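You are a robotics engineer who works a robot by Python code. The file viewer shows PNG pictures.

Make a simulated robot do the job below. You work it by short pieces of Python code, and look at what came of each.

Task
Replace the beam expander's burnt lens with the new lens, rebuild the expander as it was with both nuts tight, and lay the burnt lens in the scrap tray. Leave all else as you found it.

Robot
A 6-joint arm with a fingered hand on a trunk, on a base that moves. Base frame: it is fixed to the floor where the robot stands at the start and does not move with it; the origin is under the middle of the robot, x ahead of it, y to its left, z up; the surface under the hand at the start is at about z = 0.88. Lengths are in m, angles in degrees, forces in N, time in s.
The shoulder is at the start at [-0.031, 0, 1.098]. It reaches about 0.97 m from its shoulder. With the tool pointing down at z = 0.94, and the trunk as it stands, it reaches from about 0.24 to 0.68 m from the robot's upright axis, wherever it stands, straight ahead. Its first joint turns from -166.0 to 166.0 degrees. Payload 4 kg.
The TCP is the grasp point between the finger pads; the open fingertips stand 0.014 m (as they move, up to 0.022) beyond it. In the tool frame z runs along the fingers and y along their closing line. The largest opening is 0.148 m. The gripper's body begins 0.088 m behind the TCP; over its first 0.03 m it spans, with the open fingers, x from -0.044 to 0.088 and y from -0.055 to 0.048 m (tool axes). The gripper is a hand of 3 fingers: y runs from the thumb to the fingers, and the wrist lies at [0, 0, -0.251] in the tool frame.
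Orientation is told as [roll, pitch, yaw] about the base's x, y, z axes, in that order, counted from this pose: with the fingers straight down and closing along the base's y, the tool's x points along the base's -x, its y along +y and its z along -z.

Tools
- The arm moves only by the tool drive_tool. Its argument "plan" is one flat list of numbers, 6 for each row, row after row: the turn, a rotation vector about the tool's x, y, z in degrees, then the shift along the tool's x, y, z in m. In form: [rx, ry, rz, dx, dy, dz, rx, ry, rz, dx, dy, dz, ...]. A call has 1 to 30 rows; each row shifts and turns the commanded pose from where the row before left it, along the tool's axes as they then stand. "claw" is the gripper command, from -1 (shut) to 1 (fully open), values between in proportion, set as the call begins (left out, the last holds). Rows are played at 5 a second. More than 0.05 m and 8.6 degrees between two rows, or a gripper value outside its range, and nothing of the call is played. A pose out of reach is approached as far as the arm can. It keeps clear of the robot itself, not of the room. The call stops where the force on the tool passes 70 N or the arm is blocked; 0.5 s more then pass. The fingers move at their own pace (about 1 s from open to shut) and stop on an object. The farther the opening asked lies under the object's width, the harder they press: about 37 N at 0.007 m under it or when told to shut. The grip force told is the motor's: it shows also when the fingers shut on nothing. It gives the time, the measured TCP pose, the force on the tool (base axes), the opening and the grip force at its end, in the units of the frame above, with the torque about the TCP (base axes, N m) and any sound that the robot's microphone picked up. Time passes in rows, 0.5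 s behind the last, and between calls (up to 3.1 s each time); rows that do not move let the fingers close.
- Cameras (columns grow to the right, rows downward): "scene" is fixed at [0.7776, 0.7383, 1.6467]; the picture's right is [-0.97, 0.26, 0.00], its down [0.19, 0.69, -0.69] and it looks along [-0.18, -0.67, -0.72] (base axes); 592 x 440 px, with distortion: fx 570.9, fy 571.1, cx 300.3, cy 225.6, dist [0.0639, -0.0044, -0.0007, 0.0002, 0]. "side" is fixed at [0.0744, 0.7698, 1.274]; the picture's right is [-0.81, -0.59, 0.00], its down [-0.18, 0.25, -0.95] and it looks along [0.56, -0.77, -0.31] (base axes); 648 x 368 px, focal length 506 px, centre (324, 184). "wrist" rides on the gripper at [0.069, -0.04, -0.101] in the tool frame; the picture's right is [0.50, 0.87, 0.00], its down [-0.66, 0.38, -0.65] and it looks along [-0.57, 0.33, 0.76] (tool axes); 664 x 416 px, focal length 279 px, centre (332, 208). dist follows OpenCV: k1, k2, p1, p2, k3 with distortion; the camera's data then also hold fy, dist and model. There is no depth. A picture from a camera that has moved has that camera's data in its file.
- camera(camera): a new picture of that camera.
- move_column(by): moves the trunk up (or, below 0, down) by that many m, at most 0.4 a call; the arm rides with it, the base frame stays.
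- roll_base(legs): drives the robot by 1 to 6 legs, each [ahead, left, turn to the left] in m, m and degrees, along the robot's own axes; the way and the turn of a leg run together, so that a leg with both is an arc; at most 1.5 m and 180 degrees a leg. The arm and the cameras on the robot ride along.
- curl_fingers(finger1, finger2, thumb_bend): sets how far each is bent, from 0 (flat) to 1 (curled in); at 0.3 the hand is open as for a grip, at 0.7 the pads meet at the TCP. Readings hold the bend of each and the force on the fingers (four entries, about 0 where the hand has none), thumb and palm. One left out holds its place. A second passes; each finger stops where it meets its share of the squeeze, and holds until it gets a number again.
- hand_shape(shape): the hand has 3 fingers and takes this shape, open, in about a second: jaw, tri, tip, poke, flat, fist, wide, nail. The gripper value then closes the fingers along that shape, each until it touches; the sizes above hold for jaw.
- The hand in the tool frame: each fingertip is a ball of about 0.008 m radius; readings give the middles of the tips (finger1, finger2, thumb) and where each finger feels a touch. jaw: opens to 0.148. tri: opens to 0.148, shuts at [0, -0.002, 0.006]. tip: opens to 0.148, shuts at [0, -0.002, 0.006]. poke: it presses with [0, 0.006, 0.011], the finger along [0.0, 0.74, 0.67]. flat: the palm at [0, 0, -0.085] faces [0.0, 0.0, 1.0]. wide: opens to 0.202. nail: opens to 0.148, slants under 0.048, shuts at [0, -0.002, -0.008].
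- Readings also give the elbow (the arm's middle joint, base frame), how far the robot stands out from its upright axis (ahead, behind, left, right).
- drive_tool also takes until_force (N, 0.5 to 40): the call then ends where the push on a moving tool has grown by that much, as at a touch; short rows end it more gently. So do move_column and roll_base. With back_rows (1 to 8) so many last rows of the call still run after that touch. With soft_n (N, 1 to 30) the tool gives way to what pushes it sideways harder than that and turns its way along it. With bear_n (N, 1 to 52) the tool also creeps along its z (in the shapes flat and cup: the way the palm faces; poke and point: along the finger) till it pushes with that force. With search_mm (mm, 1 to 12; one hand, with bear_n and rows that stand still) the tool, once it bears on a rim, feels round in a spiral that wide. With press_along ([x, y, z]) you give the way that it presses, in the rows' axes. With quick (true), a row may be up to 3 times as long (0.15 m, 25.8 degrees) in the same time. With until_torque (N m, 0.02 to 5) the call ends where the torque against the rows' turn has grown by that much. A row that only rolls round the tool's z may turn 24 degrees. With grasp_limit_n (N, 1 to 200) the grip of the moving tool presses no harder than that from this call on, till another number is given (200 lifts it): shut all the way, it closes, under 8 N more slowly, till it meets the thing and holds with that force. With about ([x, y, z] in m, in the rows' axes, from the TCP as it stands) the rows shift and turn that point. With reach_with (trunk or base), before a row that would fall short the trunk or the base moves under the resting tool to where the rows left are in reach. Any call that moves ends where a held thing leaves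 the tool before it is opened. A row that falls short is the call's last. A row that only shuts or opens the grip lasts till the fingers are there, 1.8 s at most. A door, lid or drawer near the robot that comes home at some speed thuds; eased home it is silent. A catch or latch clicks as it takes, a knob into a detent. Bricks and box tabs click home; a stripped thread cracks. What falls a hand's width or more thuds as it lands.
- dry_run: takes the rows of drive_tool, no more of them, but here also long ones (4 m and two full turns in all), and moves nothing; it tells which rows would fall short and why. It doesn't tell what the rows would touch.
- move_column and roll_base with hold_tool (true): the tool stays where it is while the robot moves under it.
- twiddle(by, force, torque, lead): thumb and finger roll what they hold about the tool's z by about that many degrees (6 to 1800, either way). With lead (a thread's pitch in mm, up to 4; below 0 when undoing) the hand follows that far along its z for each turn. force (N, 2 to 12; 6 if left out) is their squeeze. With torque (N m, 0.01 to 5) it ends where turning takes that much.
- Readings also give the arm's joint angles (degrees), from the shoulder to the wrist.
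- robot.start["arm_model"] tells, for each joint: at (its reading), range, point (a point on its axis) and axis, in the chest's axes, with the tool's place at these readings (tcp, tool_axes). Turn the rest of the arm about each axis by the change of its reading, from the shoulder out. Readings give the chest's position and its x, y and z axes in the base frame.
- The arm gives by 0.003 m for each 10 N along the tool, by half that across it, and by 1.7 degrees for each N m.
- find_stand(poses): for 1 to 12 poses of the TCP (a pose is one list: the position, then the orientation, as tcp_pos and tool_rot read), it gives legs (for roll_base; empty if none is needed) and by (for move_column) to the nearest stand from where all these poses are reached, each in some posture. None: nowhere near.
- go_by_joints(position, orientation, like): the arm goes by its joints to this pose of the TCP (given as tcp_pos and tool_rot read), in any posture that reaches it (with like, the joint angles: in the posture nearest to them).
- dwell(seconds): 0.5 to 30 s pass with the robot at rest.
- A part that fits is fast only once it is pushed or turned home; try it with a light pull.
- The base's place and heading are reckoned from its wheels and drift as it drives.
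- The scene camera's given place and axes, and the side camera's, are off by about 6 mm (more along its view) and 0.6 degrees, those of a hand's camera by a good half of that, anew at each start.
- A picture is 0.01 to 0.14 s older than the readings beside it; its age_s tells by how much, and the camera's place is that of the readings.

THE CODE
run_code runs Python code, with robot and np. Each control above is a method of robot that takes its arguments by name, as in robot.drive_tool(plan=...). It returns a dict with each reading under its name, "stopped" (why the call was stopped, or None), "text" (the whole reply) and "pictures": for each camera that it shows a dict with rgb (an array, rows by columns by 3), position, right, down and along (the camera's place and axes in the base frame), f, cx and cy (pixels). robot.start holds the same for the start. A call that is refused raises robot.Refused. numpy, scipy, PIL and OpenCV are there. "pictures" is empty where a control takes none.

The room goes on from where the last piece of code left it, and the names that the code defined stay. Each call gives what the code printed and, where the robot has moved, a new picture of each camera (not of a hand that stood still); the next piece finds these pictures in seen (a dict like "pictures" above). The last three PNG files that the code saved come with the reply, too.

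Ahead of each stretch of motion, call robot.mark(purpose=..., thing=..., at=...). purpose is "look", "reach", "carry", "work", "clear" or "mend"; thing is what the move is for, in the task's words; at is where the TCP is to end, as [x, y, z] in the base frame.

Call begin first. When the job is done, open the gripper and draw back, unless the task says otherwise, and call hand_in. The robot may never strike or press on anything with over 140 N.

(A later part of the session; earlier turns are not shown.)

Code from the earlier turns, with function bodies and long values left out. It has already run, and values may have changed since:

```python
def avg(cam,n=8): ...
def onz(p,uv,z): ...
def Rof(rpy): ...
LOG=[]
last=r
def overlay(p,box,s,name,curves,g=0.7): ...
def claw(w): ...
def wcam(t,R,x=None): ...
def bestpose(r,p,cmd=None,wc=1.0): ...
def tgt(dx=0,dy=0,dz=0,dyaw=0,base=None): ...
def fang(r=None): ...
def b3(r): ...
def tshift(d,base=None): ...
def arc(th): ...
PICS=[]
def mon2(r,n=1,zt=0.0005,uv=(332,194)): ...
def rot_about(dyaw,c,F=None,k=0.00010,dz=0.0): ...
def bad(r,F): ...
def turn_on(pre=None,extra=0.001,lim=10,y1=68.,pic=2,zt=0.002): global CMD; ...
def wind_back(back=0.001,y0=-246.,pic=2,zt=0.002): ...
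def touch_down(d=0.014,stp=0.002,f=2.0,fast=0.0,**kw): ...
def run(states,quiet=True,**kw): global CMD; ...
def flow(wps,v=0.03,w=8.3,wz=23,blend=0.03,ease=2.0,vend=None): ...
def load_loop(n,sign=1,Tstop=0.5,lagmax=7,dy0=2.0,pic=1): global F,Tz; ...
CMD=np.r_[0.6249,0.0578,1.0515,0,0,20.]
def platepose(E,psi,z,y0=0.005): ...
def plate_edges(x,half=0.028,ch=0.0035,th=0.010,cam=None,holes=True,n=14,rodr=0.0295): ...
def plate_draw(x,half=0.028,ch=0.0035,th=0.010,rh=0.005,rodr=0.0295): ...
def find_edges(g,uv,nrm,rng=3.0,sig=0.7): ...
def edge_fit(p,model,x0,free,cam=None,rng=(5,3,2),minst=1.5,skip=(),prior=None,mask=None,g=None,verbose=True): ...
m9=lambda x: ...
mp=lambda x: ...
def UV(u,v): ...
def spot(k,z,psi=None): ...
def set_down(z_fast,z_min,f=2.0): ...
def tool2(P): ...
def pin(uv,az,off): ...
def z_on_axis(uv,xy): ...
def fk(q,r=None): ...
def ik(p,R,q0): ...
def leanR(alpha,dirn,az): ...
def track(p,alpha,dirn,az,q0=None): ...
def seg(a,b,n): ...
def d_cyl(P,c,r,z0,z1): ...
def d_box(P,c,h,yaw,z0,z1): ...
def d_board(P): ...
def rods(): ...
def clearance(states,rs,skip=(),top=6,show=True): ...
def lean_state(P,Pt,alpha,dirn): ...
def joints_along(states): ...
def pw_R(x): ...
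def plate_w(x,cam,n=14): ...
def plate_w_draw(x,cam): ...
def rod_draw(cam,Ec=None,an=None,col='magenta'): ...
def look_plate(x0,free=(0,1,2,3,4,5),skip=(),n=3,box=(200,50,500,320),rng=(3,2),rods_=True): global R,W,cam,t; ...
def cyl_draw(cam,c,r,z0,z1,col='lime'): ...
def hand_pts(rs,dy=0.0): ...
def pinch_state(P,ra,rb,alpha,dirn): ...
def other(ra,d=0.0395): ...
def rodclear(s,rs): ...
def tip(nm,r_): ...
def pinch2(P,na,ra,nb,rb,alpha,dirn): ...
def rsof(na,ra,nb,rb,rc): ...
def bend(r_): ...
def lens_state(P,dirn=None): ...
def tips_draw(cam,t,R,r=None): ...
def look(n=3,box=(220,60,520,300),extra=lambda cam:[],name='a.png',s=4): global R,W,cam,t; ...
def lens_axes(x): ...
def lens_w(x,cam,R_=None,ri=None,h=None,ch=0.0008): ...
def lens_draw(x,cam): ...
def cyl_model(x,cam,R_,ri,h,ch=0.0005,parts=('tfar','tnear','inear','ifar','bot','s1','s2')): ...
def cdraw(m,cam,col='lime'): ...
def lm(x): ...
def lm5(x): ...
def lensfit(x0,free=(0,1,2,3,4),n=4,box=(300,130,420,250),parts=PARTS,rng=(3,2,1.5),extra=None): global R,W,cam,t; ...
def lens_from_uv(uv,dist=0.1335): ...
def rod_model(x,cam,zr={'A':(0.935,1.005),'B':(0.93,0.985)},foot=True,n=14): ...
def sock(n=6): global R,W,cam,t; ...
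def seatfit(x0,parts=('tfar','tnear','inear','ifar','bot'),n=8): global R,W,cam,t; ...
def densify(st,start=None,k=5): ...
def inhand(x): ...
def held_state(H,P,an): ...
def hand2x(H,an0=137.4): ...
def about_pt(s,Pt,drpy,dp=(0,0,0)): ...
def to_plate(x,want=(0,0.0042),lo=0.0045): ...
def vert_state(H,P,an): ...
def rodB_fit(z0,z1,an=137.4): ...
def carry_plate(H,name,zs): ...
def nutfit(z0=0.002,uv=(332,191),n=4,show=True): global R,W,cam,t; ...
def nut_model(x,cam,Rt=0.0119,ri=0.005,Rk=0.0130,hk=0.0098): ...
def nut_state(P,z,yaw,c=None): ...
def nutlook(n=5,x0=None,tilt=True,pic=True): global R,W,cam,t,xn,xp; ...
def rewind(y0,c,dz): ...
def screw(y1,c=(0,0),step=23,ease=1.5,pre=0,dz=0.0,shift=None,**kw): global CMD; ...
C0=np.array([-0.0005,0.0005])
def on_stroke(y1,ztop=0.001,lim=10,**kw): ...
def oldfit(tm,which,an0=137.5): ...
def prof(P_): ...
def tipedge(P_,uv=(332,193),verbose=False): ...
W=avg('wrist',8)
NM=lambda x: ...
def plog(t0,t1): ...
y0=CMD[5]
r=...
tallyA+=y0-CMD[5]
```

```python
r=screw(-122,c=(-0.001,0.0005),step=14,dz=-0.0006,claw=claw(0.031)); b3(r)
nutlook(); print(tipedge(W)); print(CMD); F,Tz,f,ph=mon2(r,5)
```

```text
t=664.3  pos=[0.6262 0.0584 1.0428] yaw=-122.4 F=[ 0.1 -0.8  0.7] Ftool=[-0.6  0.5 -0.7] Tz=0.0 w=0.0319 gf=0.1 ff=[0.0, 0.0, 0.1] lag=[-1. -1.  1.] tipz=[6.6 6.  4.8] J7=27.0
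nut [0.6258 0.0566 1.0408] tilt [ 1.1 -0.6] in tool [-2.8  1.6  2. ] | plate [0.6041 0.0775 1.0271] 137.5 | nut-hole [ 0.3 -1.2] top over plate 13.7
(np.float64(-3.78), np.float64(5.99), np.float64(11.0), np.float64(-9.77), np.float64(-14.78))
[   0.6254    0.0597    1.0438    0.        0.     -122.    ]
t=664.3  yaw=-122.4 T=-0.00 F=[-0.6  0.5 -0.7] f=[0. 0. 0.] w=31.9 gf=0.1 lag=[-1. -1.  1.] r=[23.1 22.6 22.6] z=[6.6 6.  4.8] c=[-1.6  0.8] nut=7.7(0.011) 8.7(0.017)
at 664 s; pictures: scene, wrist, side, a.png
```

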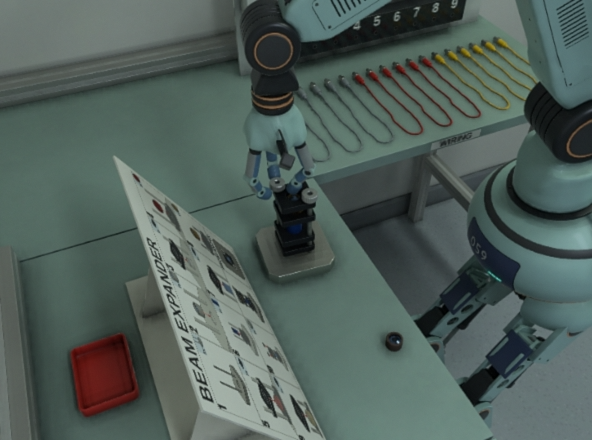

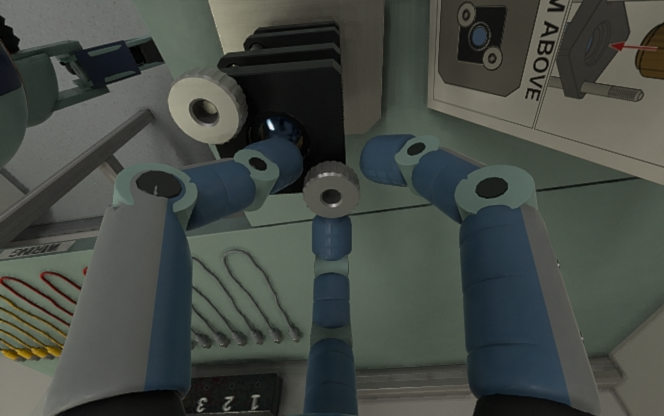

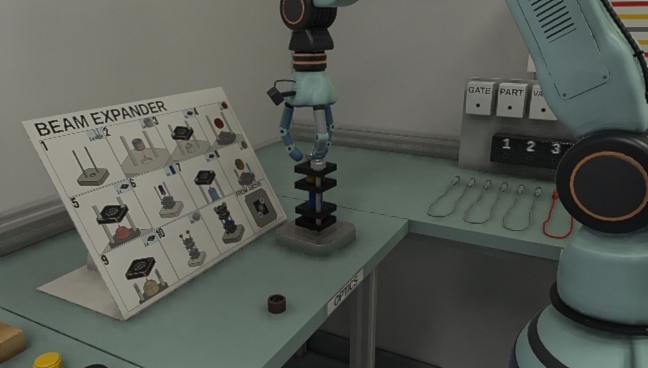

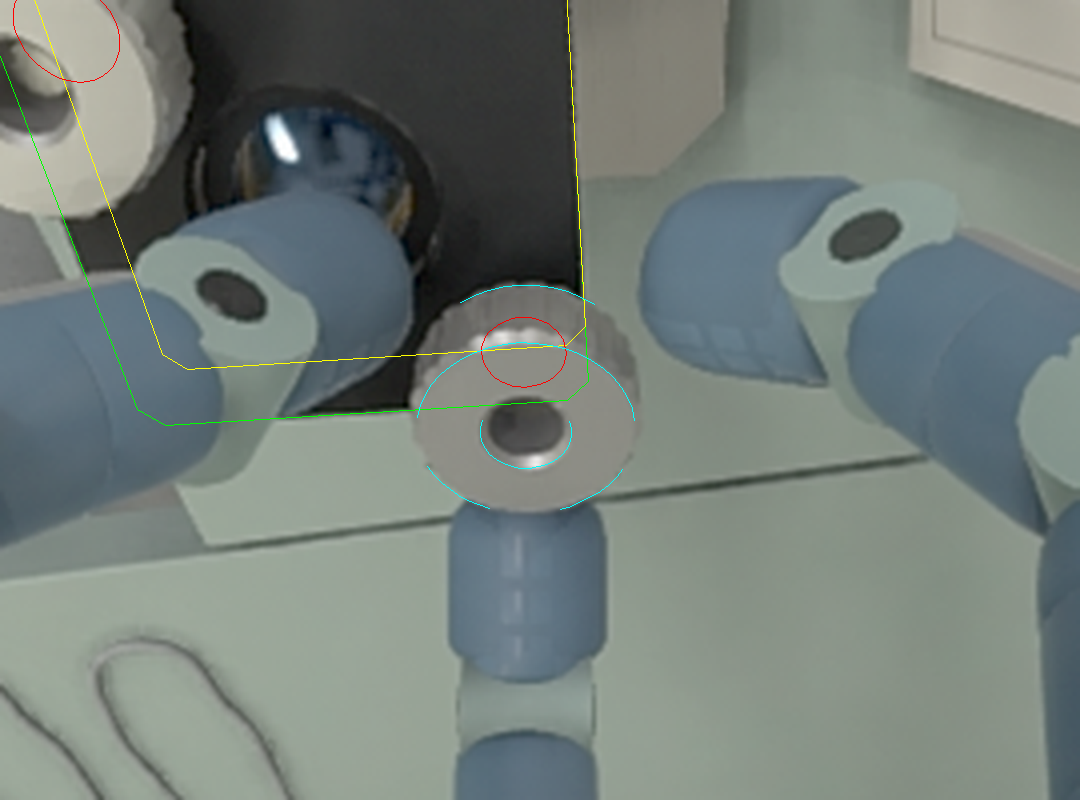

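```python
s=tshift([-0.0010,0.0005,0.0007])
r=run([s,s,s],claw=claw(0.0125),grasp_limit_n=14); F,Tz,f,ph=mon2(r,1)
d=np.where(np.abs(F[:2])>1.0,F[:2],0)*0.00012
s=tshift([d[0],d[1],0.0])
r=run([s,s],grasp_limit_n=200); F,Tz,f,ph=mon2(r,3); b3(r)
nutlook()
```

```text
t=665.4  yaw=-122.4 T=-0.02 F=[-0.8 -0.9 -1.7] f=[10.  8. 12.] w=17.3 gf=14.9 lag=[0. 3. 0.] r=[15.4 14.7 13.7] z=[4.4 4.3 6.4] c=[-0.7  0.8] nut=10.1(0.037) 11.0(0.011)
t=666.5  yaw=-122.0 T=-0.14 F=[-5.  -0.8 -1.7] f=[23. 23. 28.] w=17.4 gf=27.0 lag=[17.  0. -1.] r=[16.  12.9 14.3] z=[4.  3.5 4.9] c=[0. 1.] nut=8.6(0.041) 5.5(0.104)
t=666.5  pos=[0.625  0.0578 1.0412] yaw=-122.0 F=[-3.4 -3.8  1.7] Ftool=[-5.  -0.8 -1.7] Tz=0.14 w=0.0174 gf=27.0 ff=[23.3, 22.7, 27.8] lag=[17.  0. -1.] tipz=[4.  3.5 4.9] J7=26.4
nut [0.6263 0.0577 1.0407] tilt [ 1.3 -0.3] in tool [0.1 0.9 1.6] | plate [0.6046 0.076  1.0269] 137.1 | nut-hole [0.5 1.5] top over plate 13.8
at 666 s; pictures: scene, wrist, side, a.png
```

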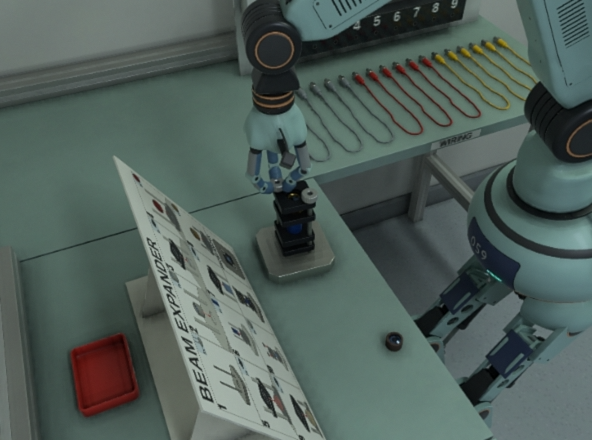

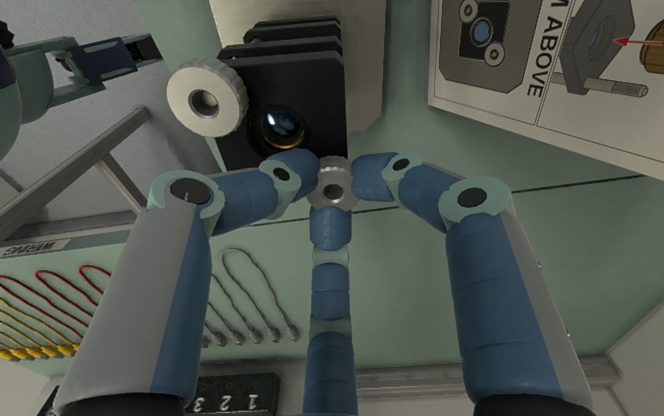

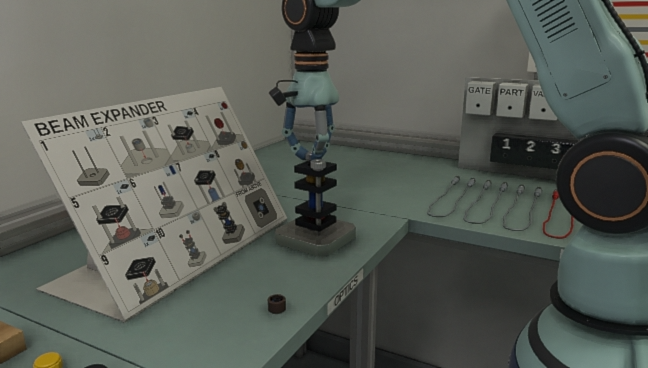

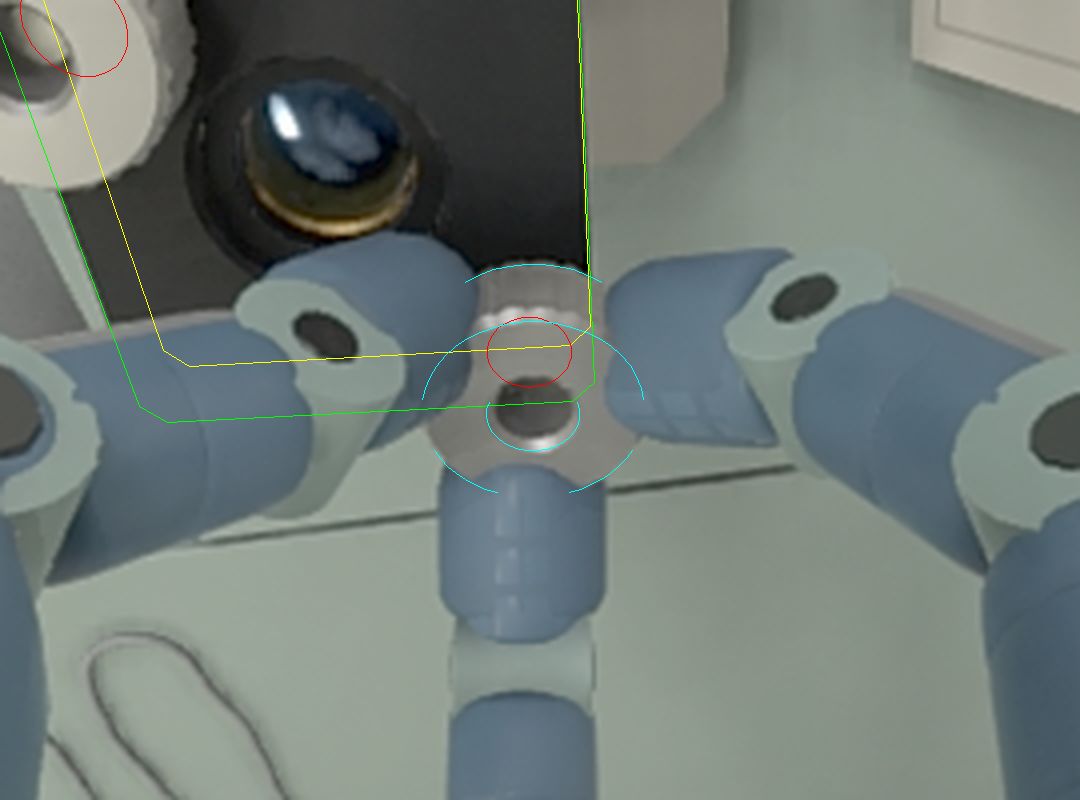

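```python
print(last['fingertips'],last['touch'],last['bend'],last['finger forces'])
prev=None
for e in LOG:
    try:
        if 1.03<e['tcp_pos'][2]<1.055 and e['gripper_force']>5 and 0.015<e['width']<0.03:
            T=np.array(e['fingertips']); U=np.array([u if u is not None else [np.nan]*3 for u in e['touch']],float)
            key=round(e['width']*1000)
            if prev is not None and e['time']-prev<2.0: prev=e['time']; continue
            prev=e['time']
            print(e['time'],'z%.1f'%((e['tcp_pos'][2]-1)*1000),'y',e['tool_rot'][2],'g',round(e['gripper_force']),'w',round(e['width']*1000,1),'rtip',(np.hypot(T[:,0],T[:,1])*1000).round(1),'rtouch',(np.hypot(U[:,0],U[:,1])*1000).round(1),'ztouch',(U[:,2]*1000).round(1))
    except Exception as ex: print(e['time'],repr(ex)[:50])
```

```text
[[0.011, 0.0116, 0.004], [-0.0112, 0.0064, 0.0035], [-0.0002, -0.0143, 0.0049]] [[0.01, 0.0104, 0.0042], [-0.0096, 0.006, 0.0033], [0.0001, -0.0122, 0.0051]] [0.67, 0.69, 0.66] [23.3, 22.7, 0.1, 0.0, 27.8, 0.1]
9.1 z42.5 y 110.0 g 8 w 22.0 rtip [18.4 16.9 19.7] rtouch [13.8 12.1 14.4] ztouch [8.3 6.7 5.3]
22.8 z43.6 y 143.6 g 6 w 22.8 rtip [18.4 17.4 20.1] rtouch [13.7 11.8 15. ] ztouch [6.6 4.2 5.2]
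29.5 z41.2 y 164.8 g 26 w 23.3 rtip [17.6 17.7 17. ] rtouch [13.3 14.  11.4] ztouch [4.8 4.2 5.6]
68.5 z43.4 y -81.3 g 7 w 20.9 rtip [18.6 19.  17.5] rtouch [12.9 13.  12.3] ztouch [5.8 6.  6.3]
70.6 z43.1 y -60.5 g 10 w 21.0 rtip [18.9 17.5 17.5] rtouch [14.2 13.2 11.8] ztouch [6.4 6.  6. ]
80.5 z41.7 y -61.5 g 14 w 21.2 rtip [20.5 17.6 20.5] rtouch [12.7 15.3 12.9] ztouch [ 5.9 13.6  5.8]
87.9 z42.6 y -84.5 g 20 w 20.2 rtip [18.7 16.8 17.3] rtouch [14.2 11.7 12.8] ztouch [6.3 4.2 6.1]
94.2 z42.7 y -61.9 g 16 w 20.3 rtip [19.3 17.7 16.8] rtouch [14.  13.2 11.4] ztouch [5.7 8.8 5.6]
121.2 z42.9 y 24.2 g 16 w 22.7 rtip [18.7 18.  17. ] rtouch [13.1 14.2 11.8] ztouch [4.6 5.  5.5]
133.3 z42.9 y 22.0 g 14 w 21.1 rtip [17.4 18.9 19.2] rtouch [12.6 13.  14. ] ztouch [3.9 6.1 7.6]
154.3 z41.4 y 109.7 g 14 w 20.5 rtip [17.5 19.  17. ] rtouch [12.8 13.6 12.1] ztouch [6.3 5.2 5.8]
162.5 z44.6 y 76.3 g 14 w 20.0 rtip [16.6 17.2 16.3] rtouch [12.1 13.8 13.5] ztouch [5.2 4.7 5.2]
170.6 z43.5 y 76.1 g 10 w 21.3 rtip [16.8 17.3 17. ] rtouch [12.5 13.8 13.3] ztouch [5.1 5.1 4.5]
179.0 z46.0 y 76.3 g 10 w 20.4 rtip [19.2 17.  15. ] rtouch [15.3 11.1 10.9] ztouch [6.3 5.9 5.1]
189.2 z46.9 y 68.4 g 10 w 22.3 rtip [18.9 18.5 18. ] rtouch [13.1 13.  13.8] ztouch [6.1 3.9 4.4]
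197.0 z47.9 y 68.2 g 7 w 21.3 rtip [18.9 18.6 18. ] rtouch [13.6 13.2 12. ] ztouch [5.6 6.3 6.8]
213.3 z43.3 y 110.0 g 11 w 23.9 rtip [18.7 18.4 18.3] rtouch [12.5 13.4 12.3] ztouch [5.1 4.7 4.8]
219.4 z41.7 y 150.1 g 38 w 19.9 rtip [16.7 17.8 16.1] rtouch [13.  13.7 10.8] ztouch [6.1 6.8 4.4]
232.5 z41.3 y 109.7 g 11 w 19.9 rtip [19.  18.3 17.6] rtouch [12.8 13.4 13.4] ztouch [6.1 6.  5.7]
234.7 z41.4 y 125.6 g 14 w 20.5 rtip [19.  18.7 17.6] rtouch [12.8 12.9 13.5] ztouch [6.3 7.  6.9]
239.0 z44.2 y 58.0 g 11 w 18.7 rtip [19.  18.9 17.6] rtouch [12.6 13.1 12.4] ztouch [6.1 6.1 5.2]
248.5 z44.8 y 57.8 g 10 w 20.8 rtip [17.5 18.7 17.1] rtouch [12.2 13.1 12.6] ztouch [6.2 5.7 5.8]
256.6 z47.4 y 58.1 g 10 w 21.2 rtip [18.  18.2 17.9] rtouch [13.5 12.4 13.6] ztouch [6.  5.  6.5]
264.3 z47.5 y 58.0 g 10 w 22.1 rtip [19.3 16.8 17.6] rtouch [13.4 12.  13.2] ztouch [6.7 5.8 4.8]
272.2 z50.7 y 57.9 g 10 w 24.9 rtip [18.2 17.7 18.7] rtouch [11.9 12.  13.2] ztouch [4.8 5.  4.4]
286.2 z45.7 y 11.9 g 10 w 26.1 rtip [18.8 18.3 18.1] rtouch [12.7 13.6 13.1] ztouch [5.1 4.9 5.4]
294.8 z46.9 y 50.0 g 9 w 22.6 rtip [19.3 17.  18.7] rtouch [12.  12.5 12.6] ztouch [5.4 5.4 5.1]
557.8 z46.0 y 55.7 g 9 w 23.4 rtip [18.6 19.6 17. ] rtouch [14.1 14.2 12.9] ztouch [4.6 5.5 4.5]
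561.6 z43.9 y 109.6 g 9 w 23.1 rtip [18.  19.6 17. ] rtouch [13.2 14.9 11.2] ztouch [4.5 4.6 5.4]
569.2 z43.7 y 107.7 g 7 w 23.2 rtip [19.4 18.1 17.2] rtouch [14.2 12.7 12.8] ztouch [5.  4.9 5.6]
576.7 z43.7 y 107.3 g 7 w 23.3 rtip [18.8 18.3 18.7] rtouch [12.7 12.7 13.1] ztouch [5.1 4.7 4.9]
584.4 z43.5 y 107.4 g 9 w 28.0 rtip [19.9 18.5 17.8] rtouch [13.6 12.1 12. ] ztouch [4.9 4.2 4.1]
593.3 z41.6 y 107.6 g 12 w 22.9 rtip [18.7 18.7 16.2] rtouch [13.7 13.  12.6] ztouch [4.4 4.8 5.3]
599.7 z42.9 y 159.8 g 16 w 26.9 rtip [17.7 17.8 17.7] rtouch [13.1 14.  12.3] ztouch [3.5 5.1 3.6]
602.7 z42.8 y 50.1 g 10 w 26.2 rtip [18.5 19.6 17.7] rtouch [12.4 14.5 11.4] ztouch [3.3 5.5 3.6]
615.6 z49.3 y 63.3 g 9 w 24.3 rtip [17.8 18.6 18. ] rtouch [12.2 12.8 13.1] ztouch [4.4 4.5 5.1]
620.0 z45.3 y 115.6 g 9 w 24.5 rtip [18.5 18.4 18. ] rtouch [11.5 13.7 12.3] ztouch [5.  5.3 5.1]
627.4 z43.6 y 115.8 g 7 w 23.4 rtip [18.3 19.5 18.8] rtouch [12.  13.2 12. ] ztouch [6.4 5.7 4.5]
635.3 z43.6 y 115.5 g 7 w 23.4 rtip [19.4 18.2 18.5] rtouch [14.  12.5 12.2] ztouch [6.1 5.1 4.4]
642.6 z41.7 y 115.4 g 10 w 23.3 rtip [18.8 17.9 17.2] rtouch [13.4 13.7 11.6] ztouch [6.7 5.5 5.1]
650.7 z42.4 y 116.1 g 10 w 25.5 rtip [17.5 17.9 17.7] rtouch [13.3 11.7 12.9] ztouch [5.6 5.8 5.3]
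659.8 z43.2 y -127.7 g 15 w 21.7 rtip [17.8 18.6 16.5] rtouch [12.8 14.5 11.9] ztouch [5.3 4.6 5.7]
662.3 z44.4 y -153.8 g 20 w 22.0 rtip [16.2 19.9 17.2] rtouch [12.5 14.3 12.6] ztouch [4.9 5.  5.8]
665.4 z42.0 y -122.4 g 15 w 17.3 rtip [15.4 14.7 13.7] rtouch [13.1 12.5 11.5] ztouch [4.6 3.6 5.9]
at 666 s; pictures: none, as the robot has not moved
```

```python
robot.mark(purpose="mend",thing="nut on the far rod",at=[0.626,0.0575,1.043])
s=tshift([0.0,0.0,-0.0008]); 
r=run([s],claw=claw(0.031)); F,Tz,f,ph=mon2(r,3); b3(r)
nutlook(); print(CMD)
```

```text
t=668.6  yaw=-122.2 T=-0.01 F=[ 0.6  0.4 -0.3] f=[0. 0. 0.] w=32.2 gf=0.1 lag=[2. 2. 0.] r=[23.3 24.9 24.3] z=[6.2 5.9 5.9] c=[0.7 0.1] nut=10.4(0.012) 9.6(0.017)
t=668.6  pos=[0.6247 0.058  1.0425] yaw=-122.2 F=[0.7 0.3 0.3] Ftool=[ 0.6  0.4 -0.3] Tz=0.01 w=0.0322 gf=0.1 ff=[0.0, 0.0, 0.0] lag=[2. 2. 0.] tipz=[6.2 5.9 5.9] J7=26.5
nut [0.6259 0.0576 1.0409] tilt [ 0.6 -1.5] in tool [-0.8  0.9  2.4] | plate [0.6042 0.0784 1.0272] 137.5 | nut-hole [ 0.3 -1.2] top over plate 13.7
[   0.6253    0.0586    1.0439    0.        0.     -122.    ]
at 669 s; pictures: scene, wrist, side, a.png
```

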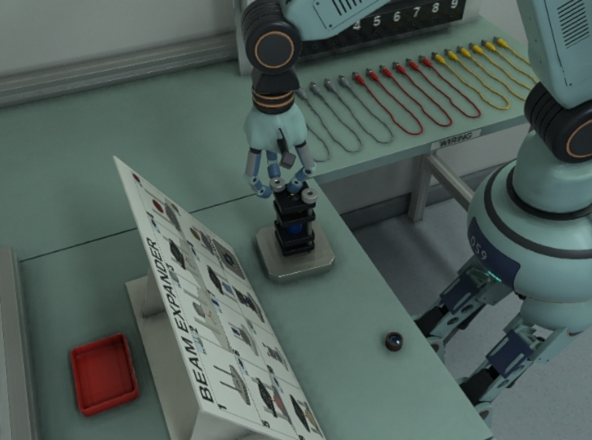

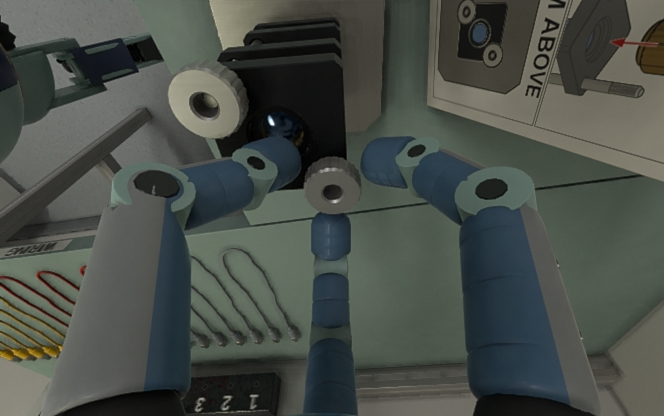

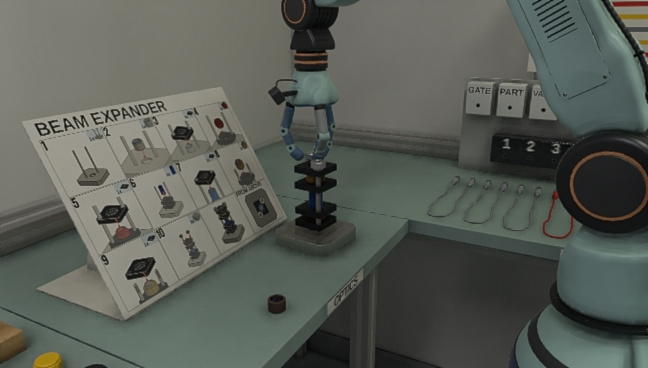

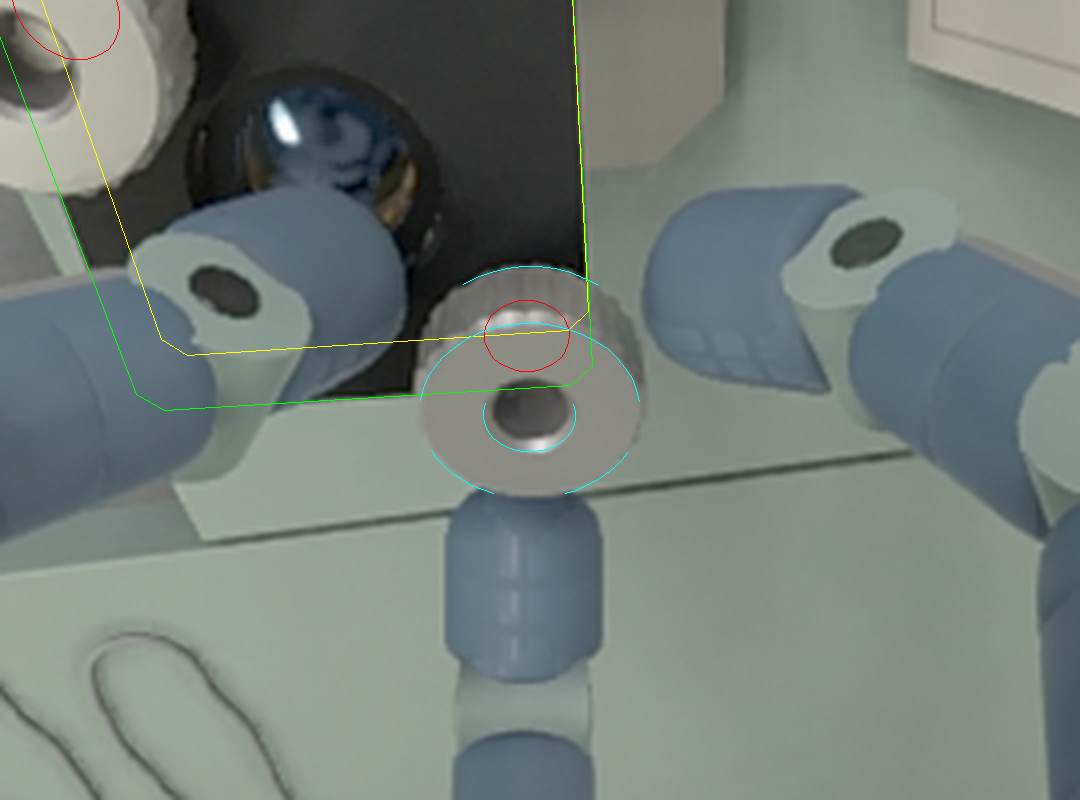

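```python
robot.mark(purpose="work",thing="nut on the far rod",at=[0.626,0.0575,1.0425])
s=tshift([0.0002,0.0,0.0])
r=run([s,s,s],claw=claw(0.015),grasp_limit_n=7); F,Tz,f,ph=mon2(r,3); b3(r); print(r['touch'])
nutlook()
```

```text
t=670.3  yaw=-122.2 T=-0.01 F=[-0.4  0.7  0.2] f=[5. 5. 4.] w=22.9 gf=5.7 lag=[-1.  2. -1.] r=[18.7 18.6 18.3] z=[5.8 6.4 5.5] c=[-0.1 -0.5] nut=9.7(0.011) 8.1(0.024)
t=670.3  pos=[0.6269 0.0582 1.0431] yaw=-122.2 F=[ 0.4 -0.7 -0.2] Ftool=[-0.4  0.7  0.2] Tz=0.01 w=0.0229 gf=5.7 ff=[5.2, 4.9, 4.0] lag=[-1.  2. -1.] tipz=[5.8 6.4 5.5] J7=26.6
[[0.0114, 0.0058, 0.0056], [-0.0106, 0.0054, 0.0055], [0.0004, -0.013, 0.0056]]
nut [0.6256 0.0566 1.0409] tilt [ 1.1 -0.9] in tool [-1.8  0.5  2.8] | plate [0.6038 0.0778 1.0279] 137.5 | nut-hole [ 0.4 -1.6] top over plate 13.0
at 670 s; pictures: scene, wrist, side, a.png
```

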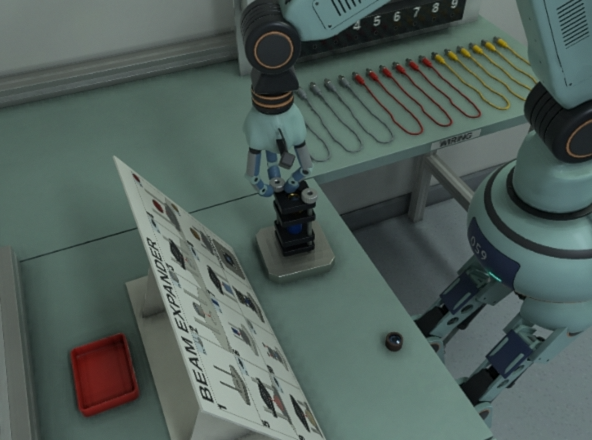

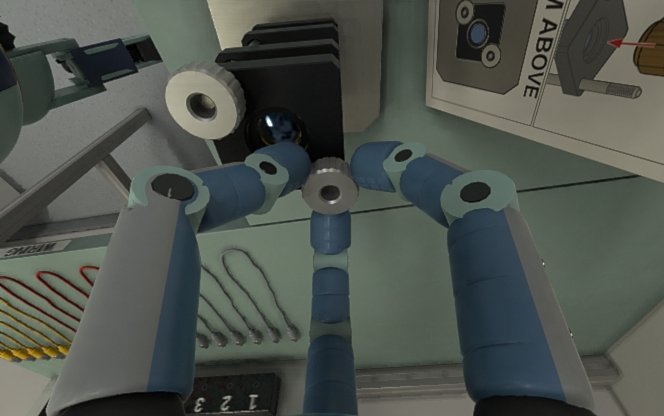

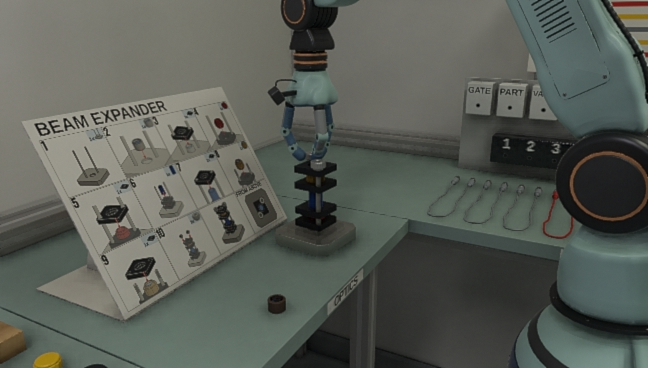

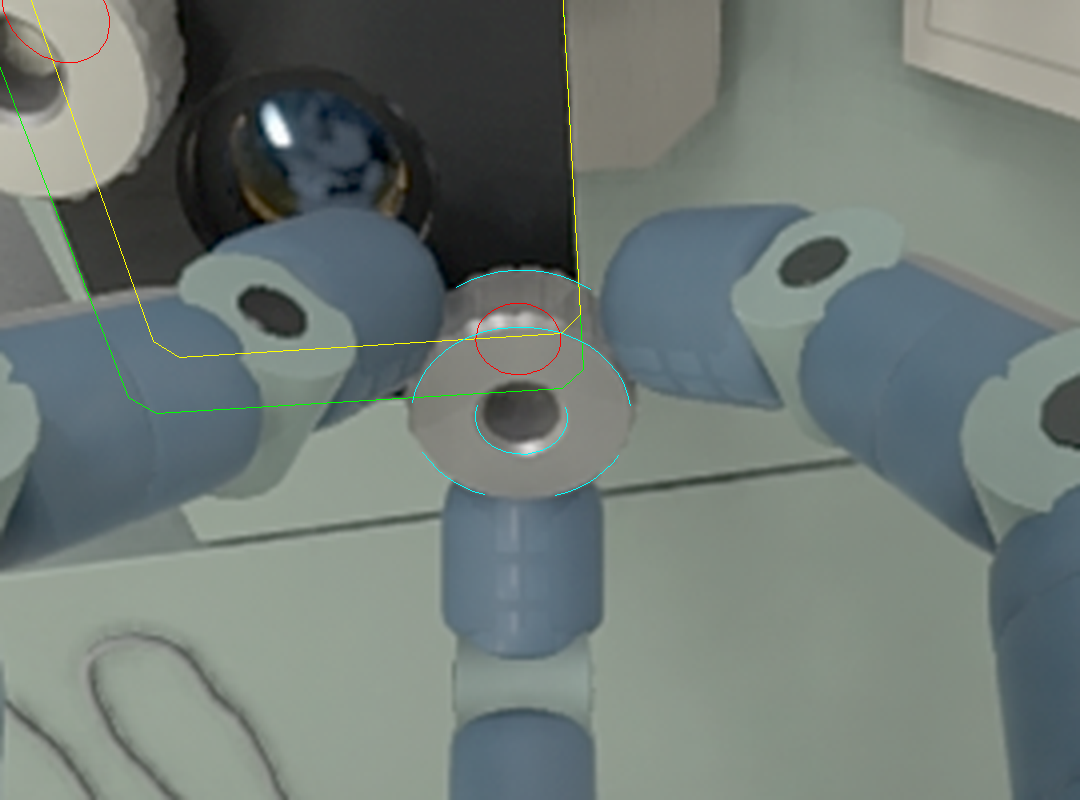

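```python
def tighten(Tstop=0.47,n=30,lagmax=7,dy0=2.5,pic=1):
    """clockwise in small steps until the torque stands at Tstop; then take the load off and open"""
    global F,Tz
    hist=[]; why='n'; cen=(-0.0006,-0.004)
    for i in range(n):
        lag=-fang(last)[:2].mean()
        dy=-(dy0 if lag<lagmax else (dy0/2 if lag<lagmax+2 else 0))
        a=np.clip(0.45+0.18*(-F[0]-0.5),0,1)
        s=rot_about(dy,(-0.0006,-0.0133*a),np.array([F[0]+0.5,F[1],0]),k=0.00007)
        r=run([s]); F,Tz,f,ph=mon2(r,pic); hist.append((CMD.copy(),-Tz))
        if bad(r,F): why='abort'; break
        if -Tz>Tstop+0.04 or (len(hist)>1 and (hist[-1][1]+hist[-2][1])/2>Tstop): why='T'; break
    if why!='abort':
        lag=max(-fang(last)[:2].mean(),3)
        r=run([rot_about(min(lag,8),cen)]); mon2(r,pic)
    r=run([tgt(dz=0.0012)],claw=claw(0.034)); mon2(r,3)
    return why,hist
s=tshift([0.0,0.0001,0.0007])
r=run([s,s],claw=claw(0.0115),grasp_limit_n=200); F,Tz,f,ph=mon2(r,1)
Tt=np.array(r['fingertips']); rr=np.hypot(Tt[:,0],Tt[:,1])
if rr.mean()>0.016 and np.hypot(*F[:2])<4.5 and not bad(r,F):
    i0=len(PICS); why,hA=tighten(); print(why)
nutlook(); print(tipedge(W)); print(CMD)
```

```text
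t=671.1  yaw=-122.1 T=-0.02 F=[-0.5 -1.1  0.5] f=[34. 32. 35.] w=23.2 gf=37.6 lag=[ 1.  2. -0.] r=[17.8 17.3 16.5] z=[5.  5.2 3.9] c=[-0.6 -0. ] nut=10.6(0.015) 7.5(0.029)
t=672.0  yaw=-124.5 T=-0.05 F=[-0.9 -0.6  0.5] f=[36. 32. 36.] w=23.7 gf=37.4 lag=[-0. -3. -0.] r=[17.7 16.7 16.5] z=[4.7 5.3 3.9] c=[-0.3  0.2] nut=10.1(0.011) 8.0(0.024)
t=672.9  yaw=-126.9 T=-0.07 F=[ 1.3 -2.5  1.3] f=[35. 31. 36.] w=23.3 gf=36.6 lag=[-1. -3. -0.] r=[17.8 16.7 16.5] z=[5.2 5.3 3.9] c=[-0.3  0.1] nut=11.5(0.018) 8.4(0.015)
t=673.4  yaw=-129.2 T=0.00 F=[1.3 0.8 1.4] f=[34. 33. 34.] w=23.3 gf=37.0 lag=[-1. -6. -0.] r=[17.8 16.7 16.5] z=[5.2 4.7 3.9] c=[-0.3  0.1] nut=11.8(0.023) 9.7(0.021)
t=673.8  yaw=-131.9 T=-0.06 F=[3.3 1.4 2.3] f=[36. 32. 34.] w=23.2 gf=37.2 lag=[-6. -7. -0.] r=[17.4 16.1 16.5] z=[5.1 5.1 3.9] c=[ 0.2 -0. ] nut=11.2(0.024) 10.4(0.030)
t=674.6  yaw=-134.5 T=-0.15 F=[-0.   2.   0.5] f=[35. 32. 34.] w=23.2 gf=36.6 lag=[ -6. -11.  -0.] r=[17.4 17.6 16.5] z=[5.1 4.  3.9] c=[0.1 0. ] nut=11.0(0.016) 9.7(0.035)
t=675.1  yaw=-135.6 T=-0.25 F=[-0.4  0.1  0.2] f=[34. 34. 35.] w=23.2 gf=37.0 lag=[ -9. -11.  -0.] r=[16.8 17.6 16.5] z=[5.  4.  3.9] c=[-0.1 -0.2] nut=10.3(0.013) 8.6(0.036)
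t=675.4  yaw=-135.5 T=-0.25 F=[-0.7 -0.1  0.8] f=[34. 34. 35.] w=23.2 gf=37.0 lag=[ -9. -11.  -0.] r=[16.8 17.6 16.5] z=[5.  4.  3.9] c=[-0.1 -0.1] nut=10.4(0.014) 9.0(0.035)
t=675.7  yaw=-135.5 T=-0.28 F=[-0.3 -0.4  0.9] f=[34. 34. 35.] w=23.2 gf=36.8 lag=[-9. -4. -0.] r=[17.4 16.6 16.5] z=[5.2 4.8 3.9] c=[-0.2 -0.2] nut=10.2(0.018) 9.0(0.031)
t=676.3  yaw=-137.9 T=-0.40 F=[-0.2 -0.9  1.5] f=[34. 36. 36.] w=23.2 gf=36.9 lag=[-13.  -9.  -0.] r=[16.4 16.1 16.5] z=[4.9 5.2 3.9] c=[-0.3 -0.2] nut=10.8(0.020) 7.9(0.034)
t=677.0  yaw=-137.8 T=-0.41 F=[ 0.2 -1.2  0.5] f=[33. 36. 36.] w=23.2 gf=37.0 lag=[-13.  -7.  -0.] r=[16.4 17.  16.5] z=[4.9 5.2 3.9] c=[-0.3 -0.3] nut=10.6(0.017) 7.3(0.035)
t=677.8  yaw=-137.7 T=-0.50 F=[1.7 0.6 1.4] f=[34. 38. 35.] w=23.2 gf=37.3 lag=[-6. -7. -0.] r=[17.4 17.  16.5] z=[4.6 5.2 3.9] c=[-0.5 -0.2] nut=10.7(0.017) 7.9(0.030)
t=678.5  yaw=-140.2 T=-0.61 F=[ 2.3 -1.8 -0.3] f=[34. 39. 38.] w=23.2 gf=37.3 lag=[-6. -7. -0.] r=[17.4 17.  16.5] z=[4.6 5.2 3.9] c=[-0.5 -0.4] nut=10.7(0.019) 7.6(0.015)
t=679.2  yaw=-133.8 T=-0.53 F=[2.5 0.8 0.2] f=[30. 40. 37.] w=23.2 gf=37.7 lag=[11.  2. -2.] r=[16.4 19.  18.6] z=[4.9 5.4 3.9] c=[-1.3 -0.6] nut=1.8(0.003) 7.7(0.037)
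t=679.9  yaw=-134.5 T=0.03 F=[-5.1 -1.8 -9.4] f=[9. 0. 0.] w=76.5 gf=0.0 lag=[28. 10.  1.] r=[ 8.  23.1 22.8] z=[-2.5  5.3  6.2] c=[-0.4 -3.4] nut=0.2(0.028) 0.4(0.029)
T
nut [0.6214 0.0588 1.0459] tilt [-1.2  1.1] in tool [-1.  -3.6  1.5] | plate [0.6048 0.0774 1.0257] 137.9 | nut-hole [-4.9  0.9] top over plate 20.3
(np.float64(-0.27), np.float64(4.91), np.float64(10.65), np.float64(-5.18), np.float64(-10.92))
[   0.6257    0.0586    1.0444    0.        0.     -134.3464]
at 680 s; pictures: scene, wrist, side, a.png
```

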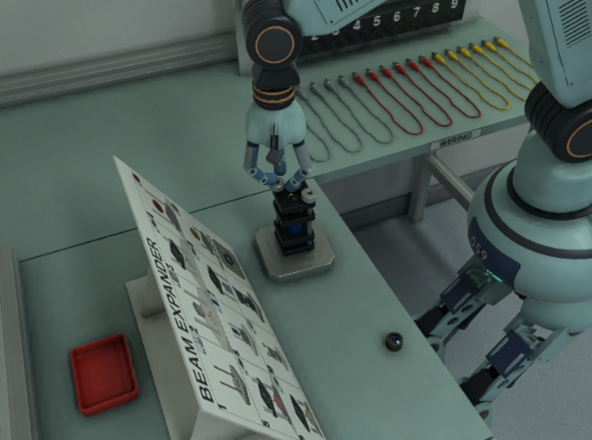

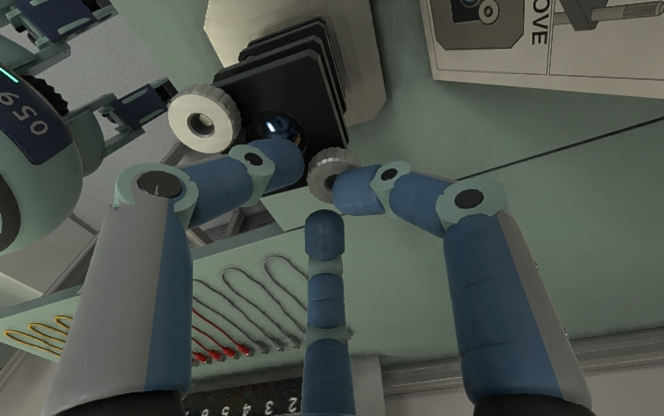

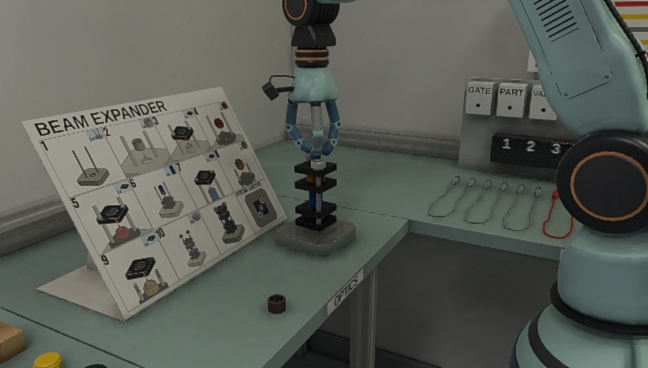

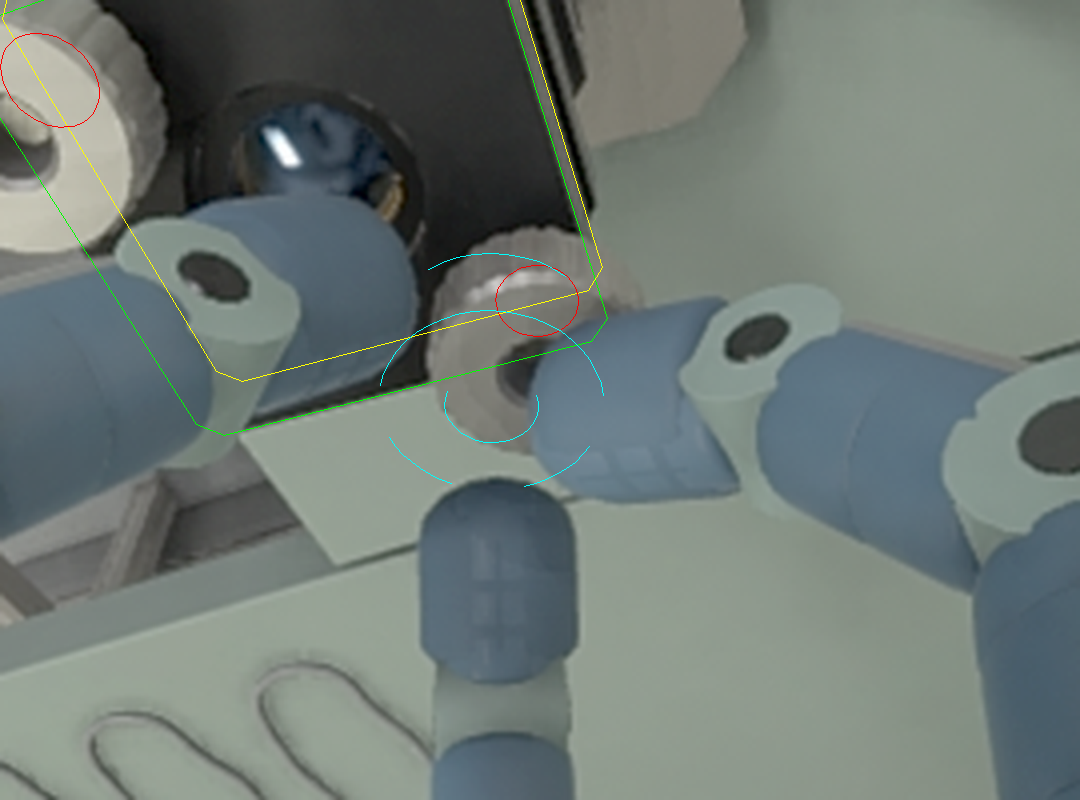

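```python
robot.mark(purpose="mend",thing="nut on the far rod",at=[0.625,0.058,1.064])
s1=tshift([-0.001,-0.0005,-0.004]); s2=tshift([-0.002,-0.001,-0.009]); s3=tshift([-0.002,-0.001,-0.015]); s4=tshift([-0.002,-0.001,-0.020])
r=run([s1,s2,s3,s4],claw=claw(0.038)); b3(r)
W=avg('wrist',5); t,R=bestpose(last,W,CMD); cam=wcam(t,R)
xp=edge_fit(W,lambda x:plate_w(x,cam),np.r_[0.6045,0.0775,1.0275,0,0,137.4],[0,1,2,5],cam=cam,rng=(5,4,3,2,1.5),verbose=False); print(xp)
overlay(W,(160,40,470,270),3,'a.png',plate_w_draw(xp,cam),0.6)
```

```text
t=681.9  pos=[0.6248 0.0563 1.0624] yaw=-134.5 F=[ 0.9 -0.3 -0.2] Ftool=[0.4 0.9 0.2] Tz=0.02 w=0.0391 gf=0.0 ff=[0.1, 0.0, 0.1] lag=[-0. -1.  1.] tipz=[5.4 6.6 6.7] J7=38.5
[  0.6053   0.0772   1.0279   0.       0.     138.0599]
at 682 s; pictures: scene, wrist, side, a.png
```

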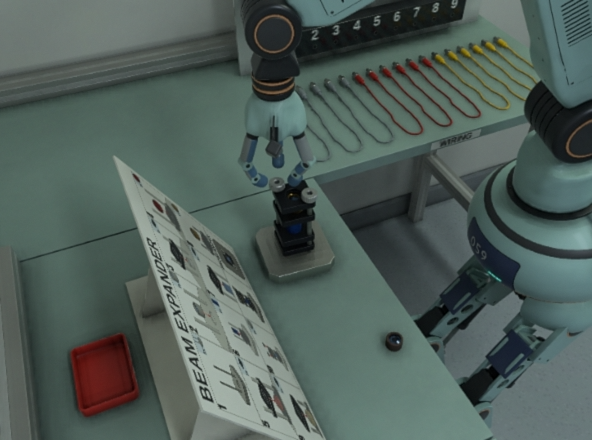

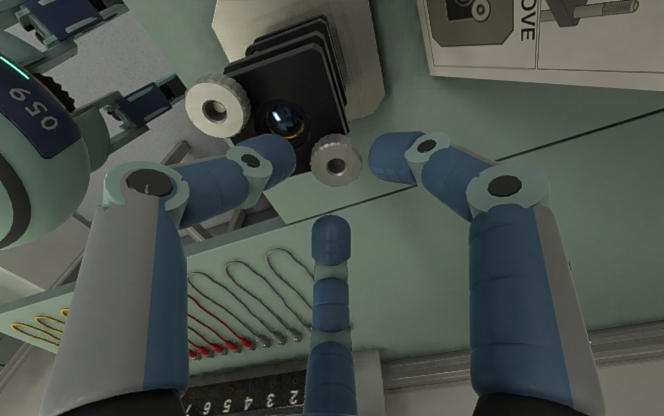

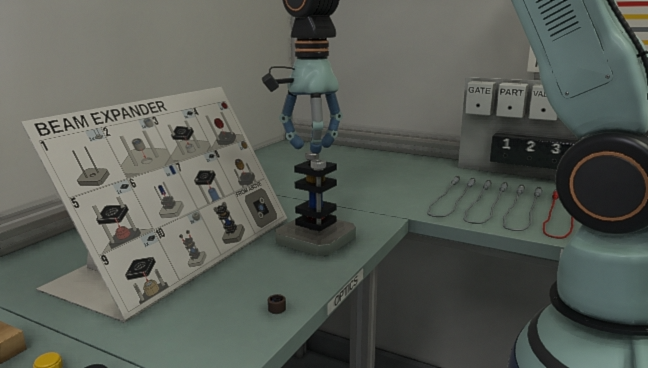

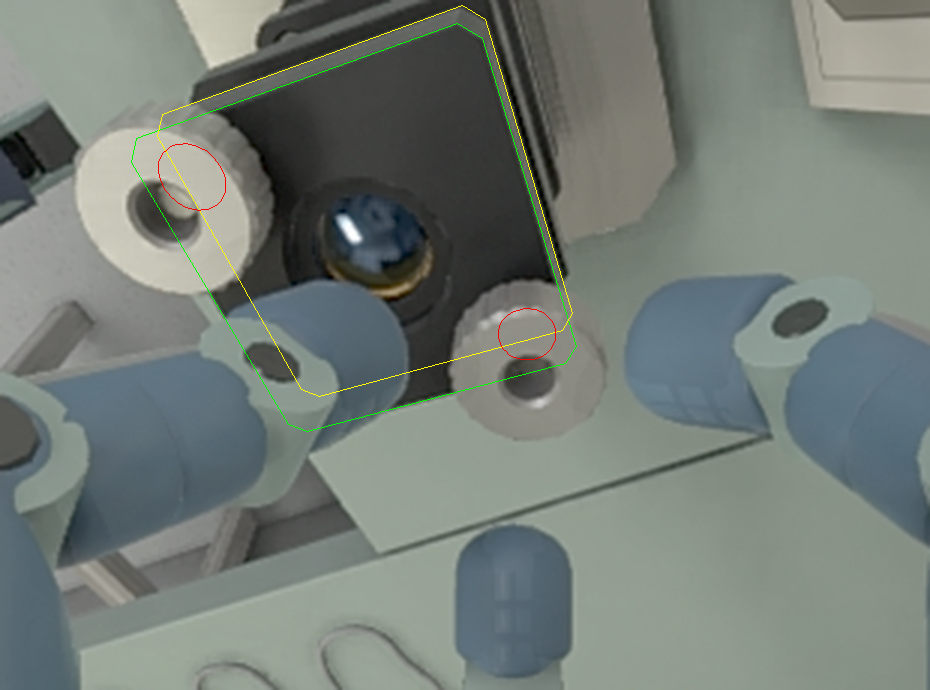

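```python
NM=lambda x:nut_model(x[:5],cam,0.0120,0.00505,0.0129,0.0098)
pb=onz(cam,(214.3,110.3),1.0407) if True else None
print(pb, onz(cam,(336,166.5),1.0407))
xb=edge_fit(W,NM,[pb[0],pb[1],1.0407,0,0],[0,1,2],cam=cam,rng=(2,1.5),minst=1.0,verbose=False); print(xb)
overlay(W,(160,40,470,270),3,'a.png',cdraw(NM(xb),cam,'cyan'),0.6); print(CMD,t)
```

```text
[0.5834 0.0966 1.0407] [0.6268 0.0569 1.0407]
[0.5829 0.0957 1.0401 0.     0.    ]
[   0.6236    0.0579    1.0644    0.        0.     -134.3464] [0.6247 0.0573 1.0633]
at 682 s; pictures: a.png
```

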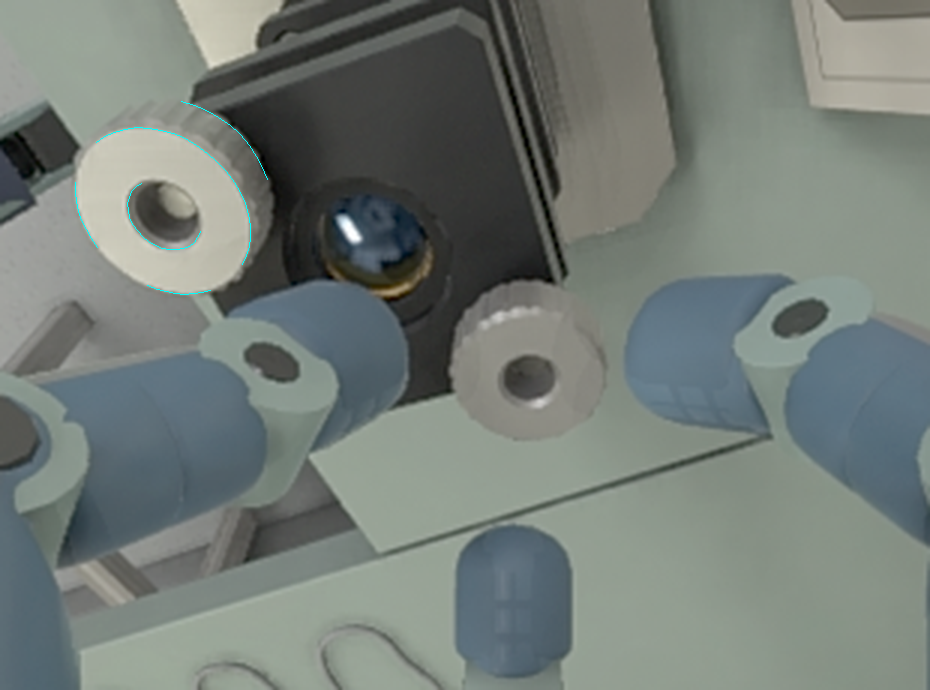

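```python
sB=np.r_[0.5828,0.0975,1.0450,0,0,64.]
robot.mark(purpose="reach",thing="nut on the near rod",at=[float(v) for v in sB[:3]])
sts=[]
for k,y in enumerate([10,33,56,79,100]): sts.append(tgt(dz=0.0003*(k+1),dyaw=y))
b=sts[-1].copy()
path=[(0.04,1.069),(0.16,1.071),(0.33,1.071),(0.52,1.071),(0.71,1.071),(0.87,1.070),(0.97,1.067),(1,1.061),(1,1.055),(1,1.050),(1,1.0467),(1,1.0453),(1,1.0450)]
rem=sB[5]-b[5]; w=np.array([1]*11+[0.7,0.3]); print(rem/w.sum()); w=np.cumsum(w)/w.sum()
for (u,z),f_ in zip(path,w):
    s=b.copy(); s[:2]=b[:2]+(sB[:2]-b[:2])*u; s[2]=z; s[5]=b[5]+rem*f_; sts.append(s)
r=run(sts,claw=claw(0.036)); b3(r)
nutlook(x0=np.r_[0.605,0.0772,1.0275,0,0,138]); print(tipedge(W)); print(CMD); F,Tz,f,ph=mon2(r,3)
```

```text
8.195534044995057
t=685.9  pos=[0.583  0.0966 1.0438] yaw=63.9 F=[ 0.  -0.5  0.6] Ftool=[ 0.5 -0.2 -0.6] Tz=0.01 w=0.0358 gf=0.1 ff=[0.0, 0.0, 0.0] lag=[ 2. -2.  0.] tipz=[6.  6.6 6.5] J7=-154.6
nut [0.5822 0.0985 1.0411] tilt [ 0.2 -0.8] in tool [-1.1  1.7  3.2] | plate [0.6031 0.0775 1.0281] 137.9 | nut-hole [0.6 1.5] top over plate 13.0
(np.float64(-3.4), np.float64(7.49), np.float64(8.69), np.float64(-10.89), np.float64(-12.09))
[ 0.5828  0.0975  1.045   0.      0.     64.    ]
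t=685.9  yaw=63.9 T=-0.01 F=[ 0.5 -0.2 -0.6] f=[0. 0. 0.] w=35.8 gf=0.1 lag=[ 2. -2.  0.] r=[25.3 25.6 25.8] z=[6.  6.6 6.5] c=[0.6 0.5] nut=3.1(0.017) 8.9(0.015)
at 686 s; pictures: scene, wrist, side, a.png
```

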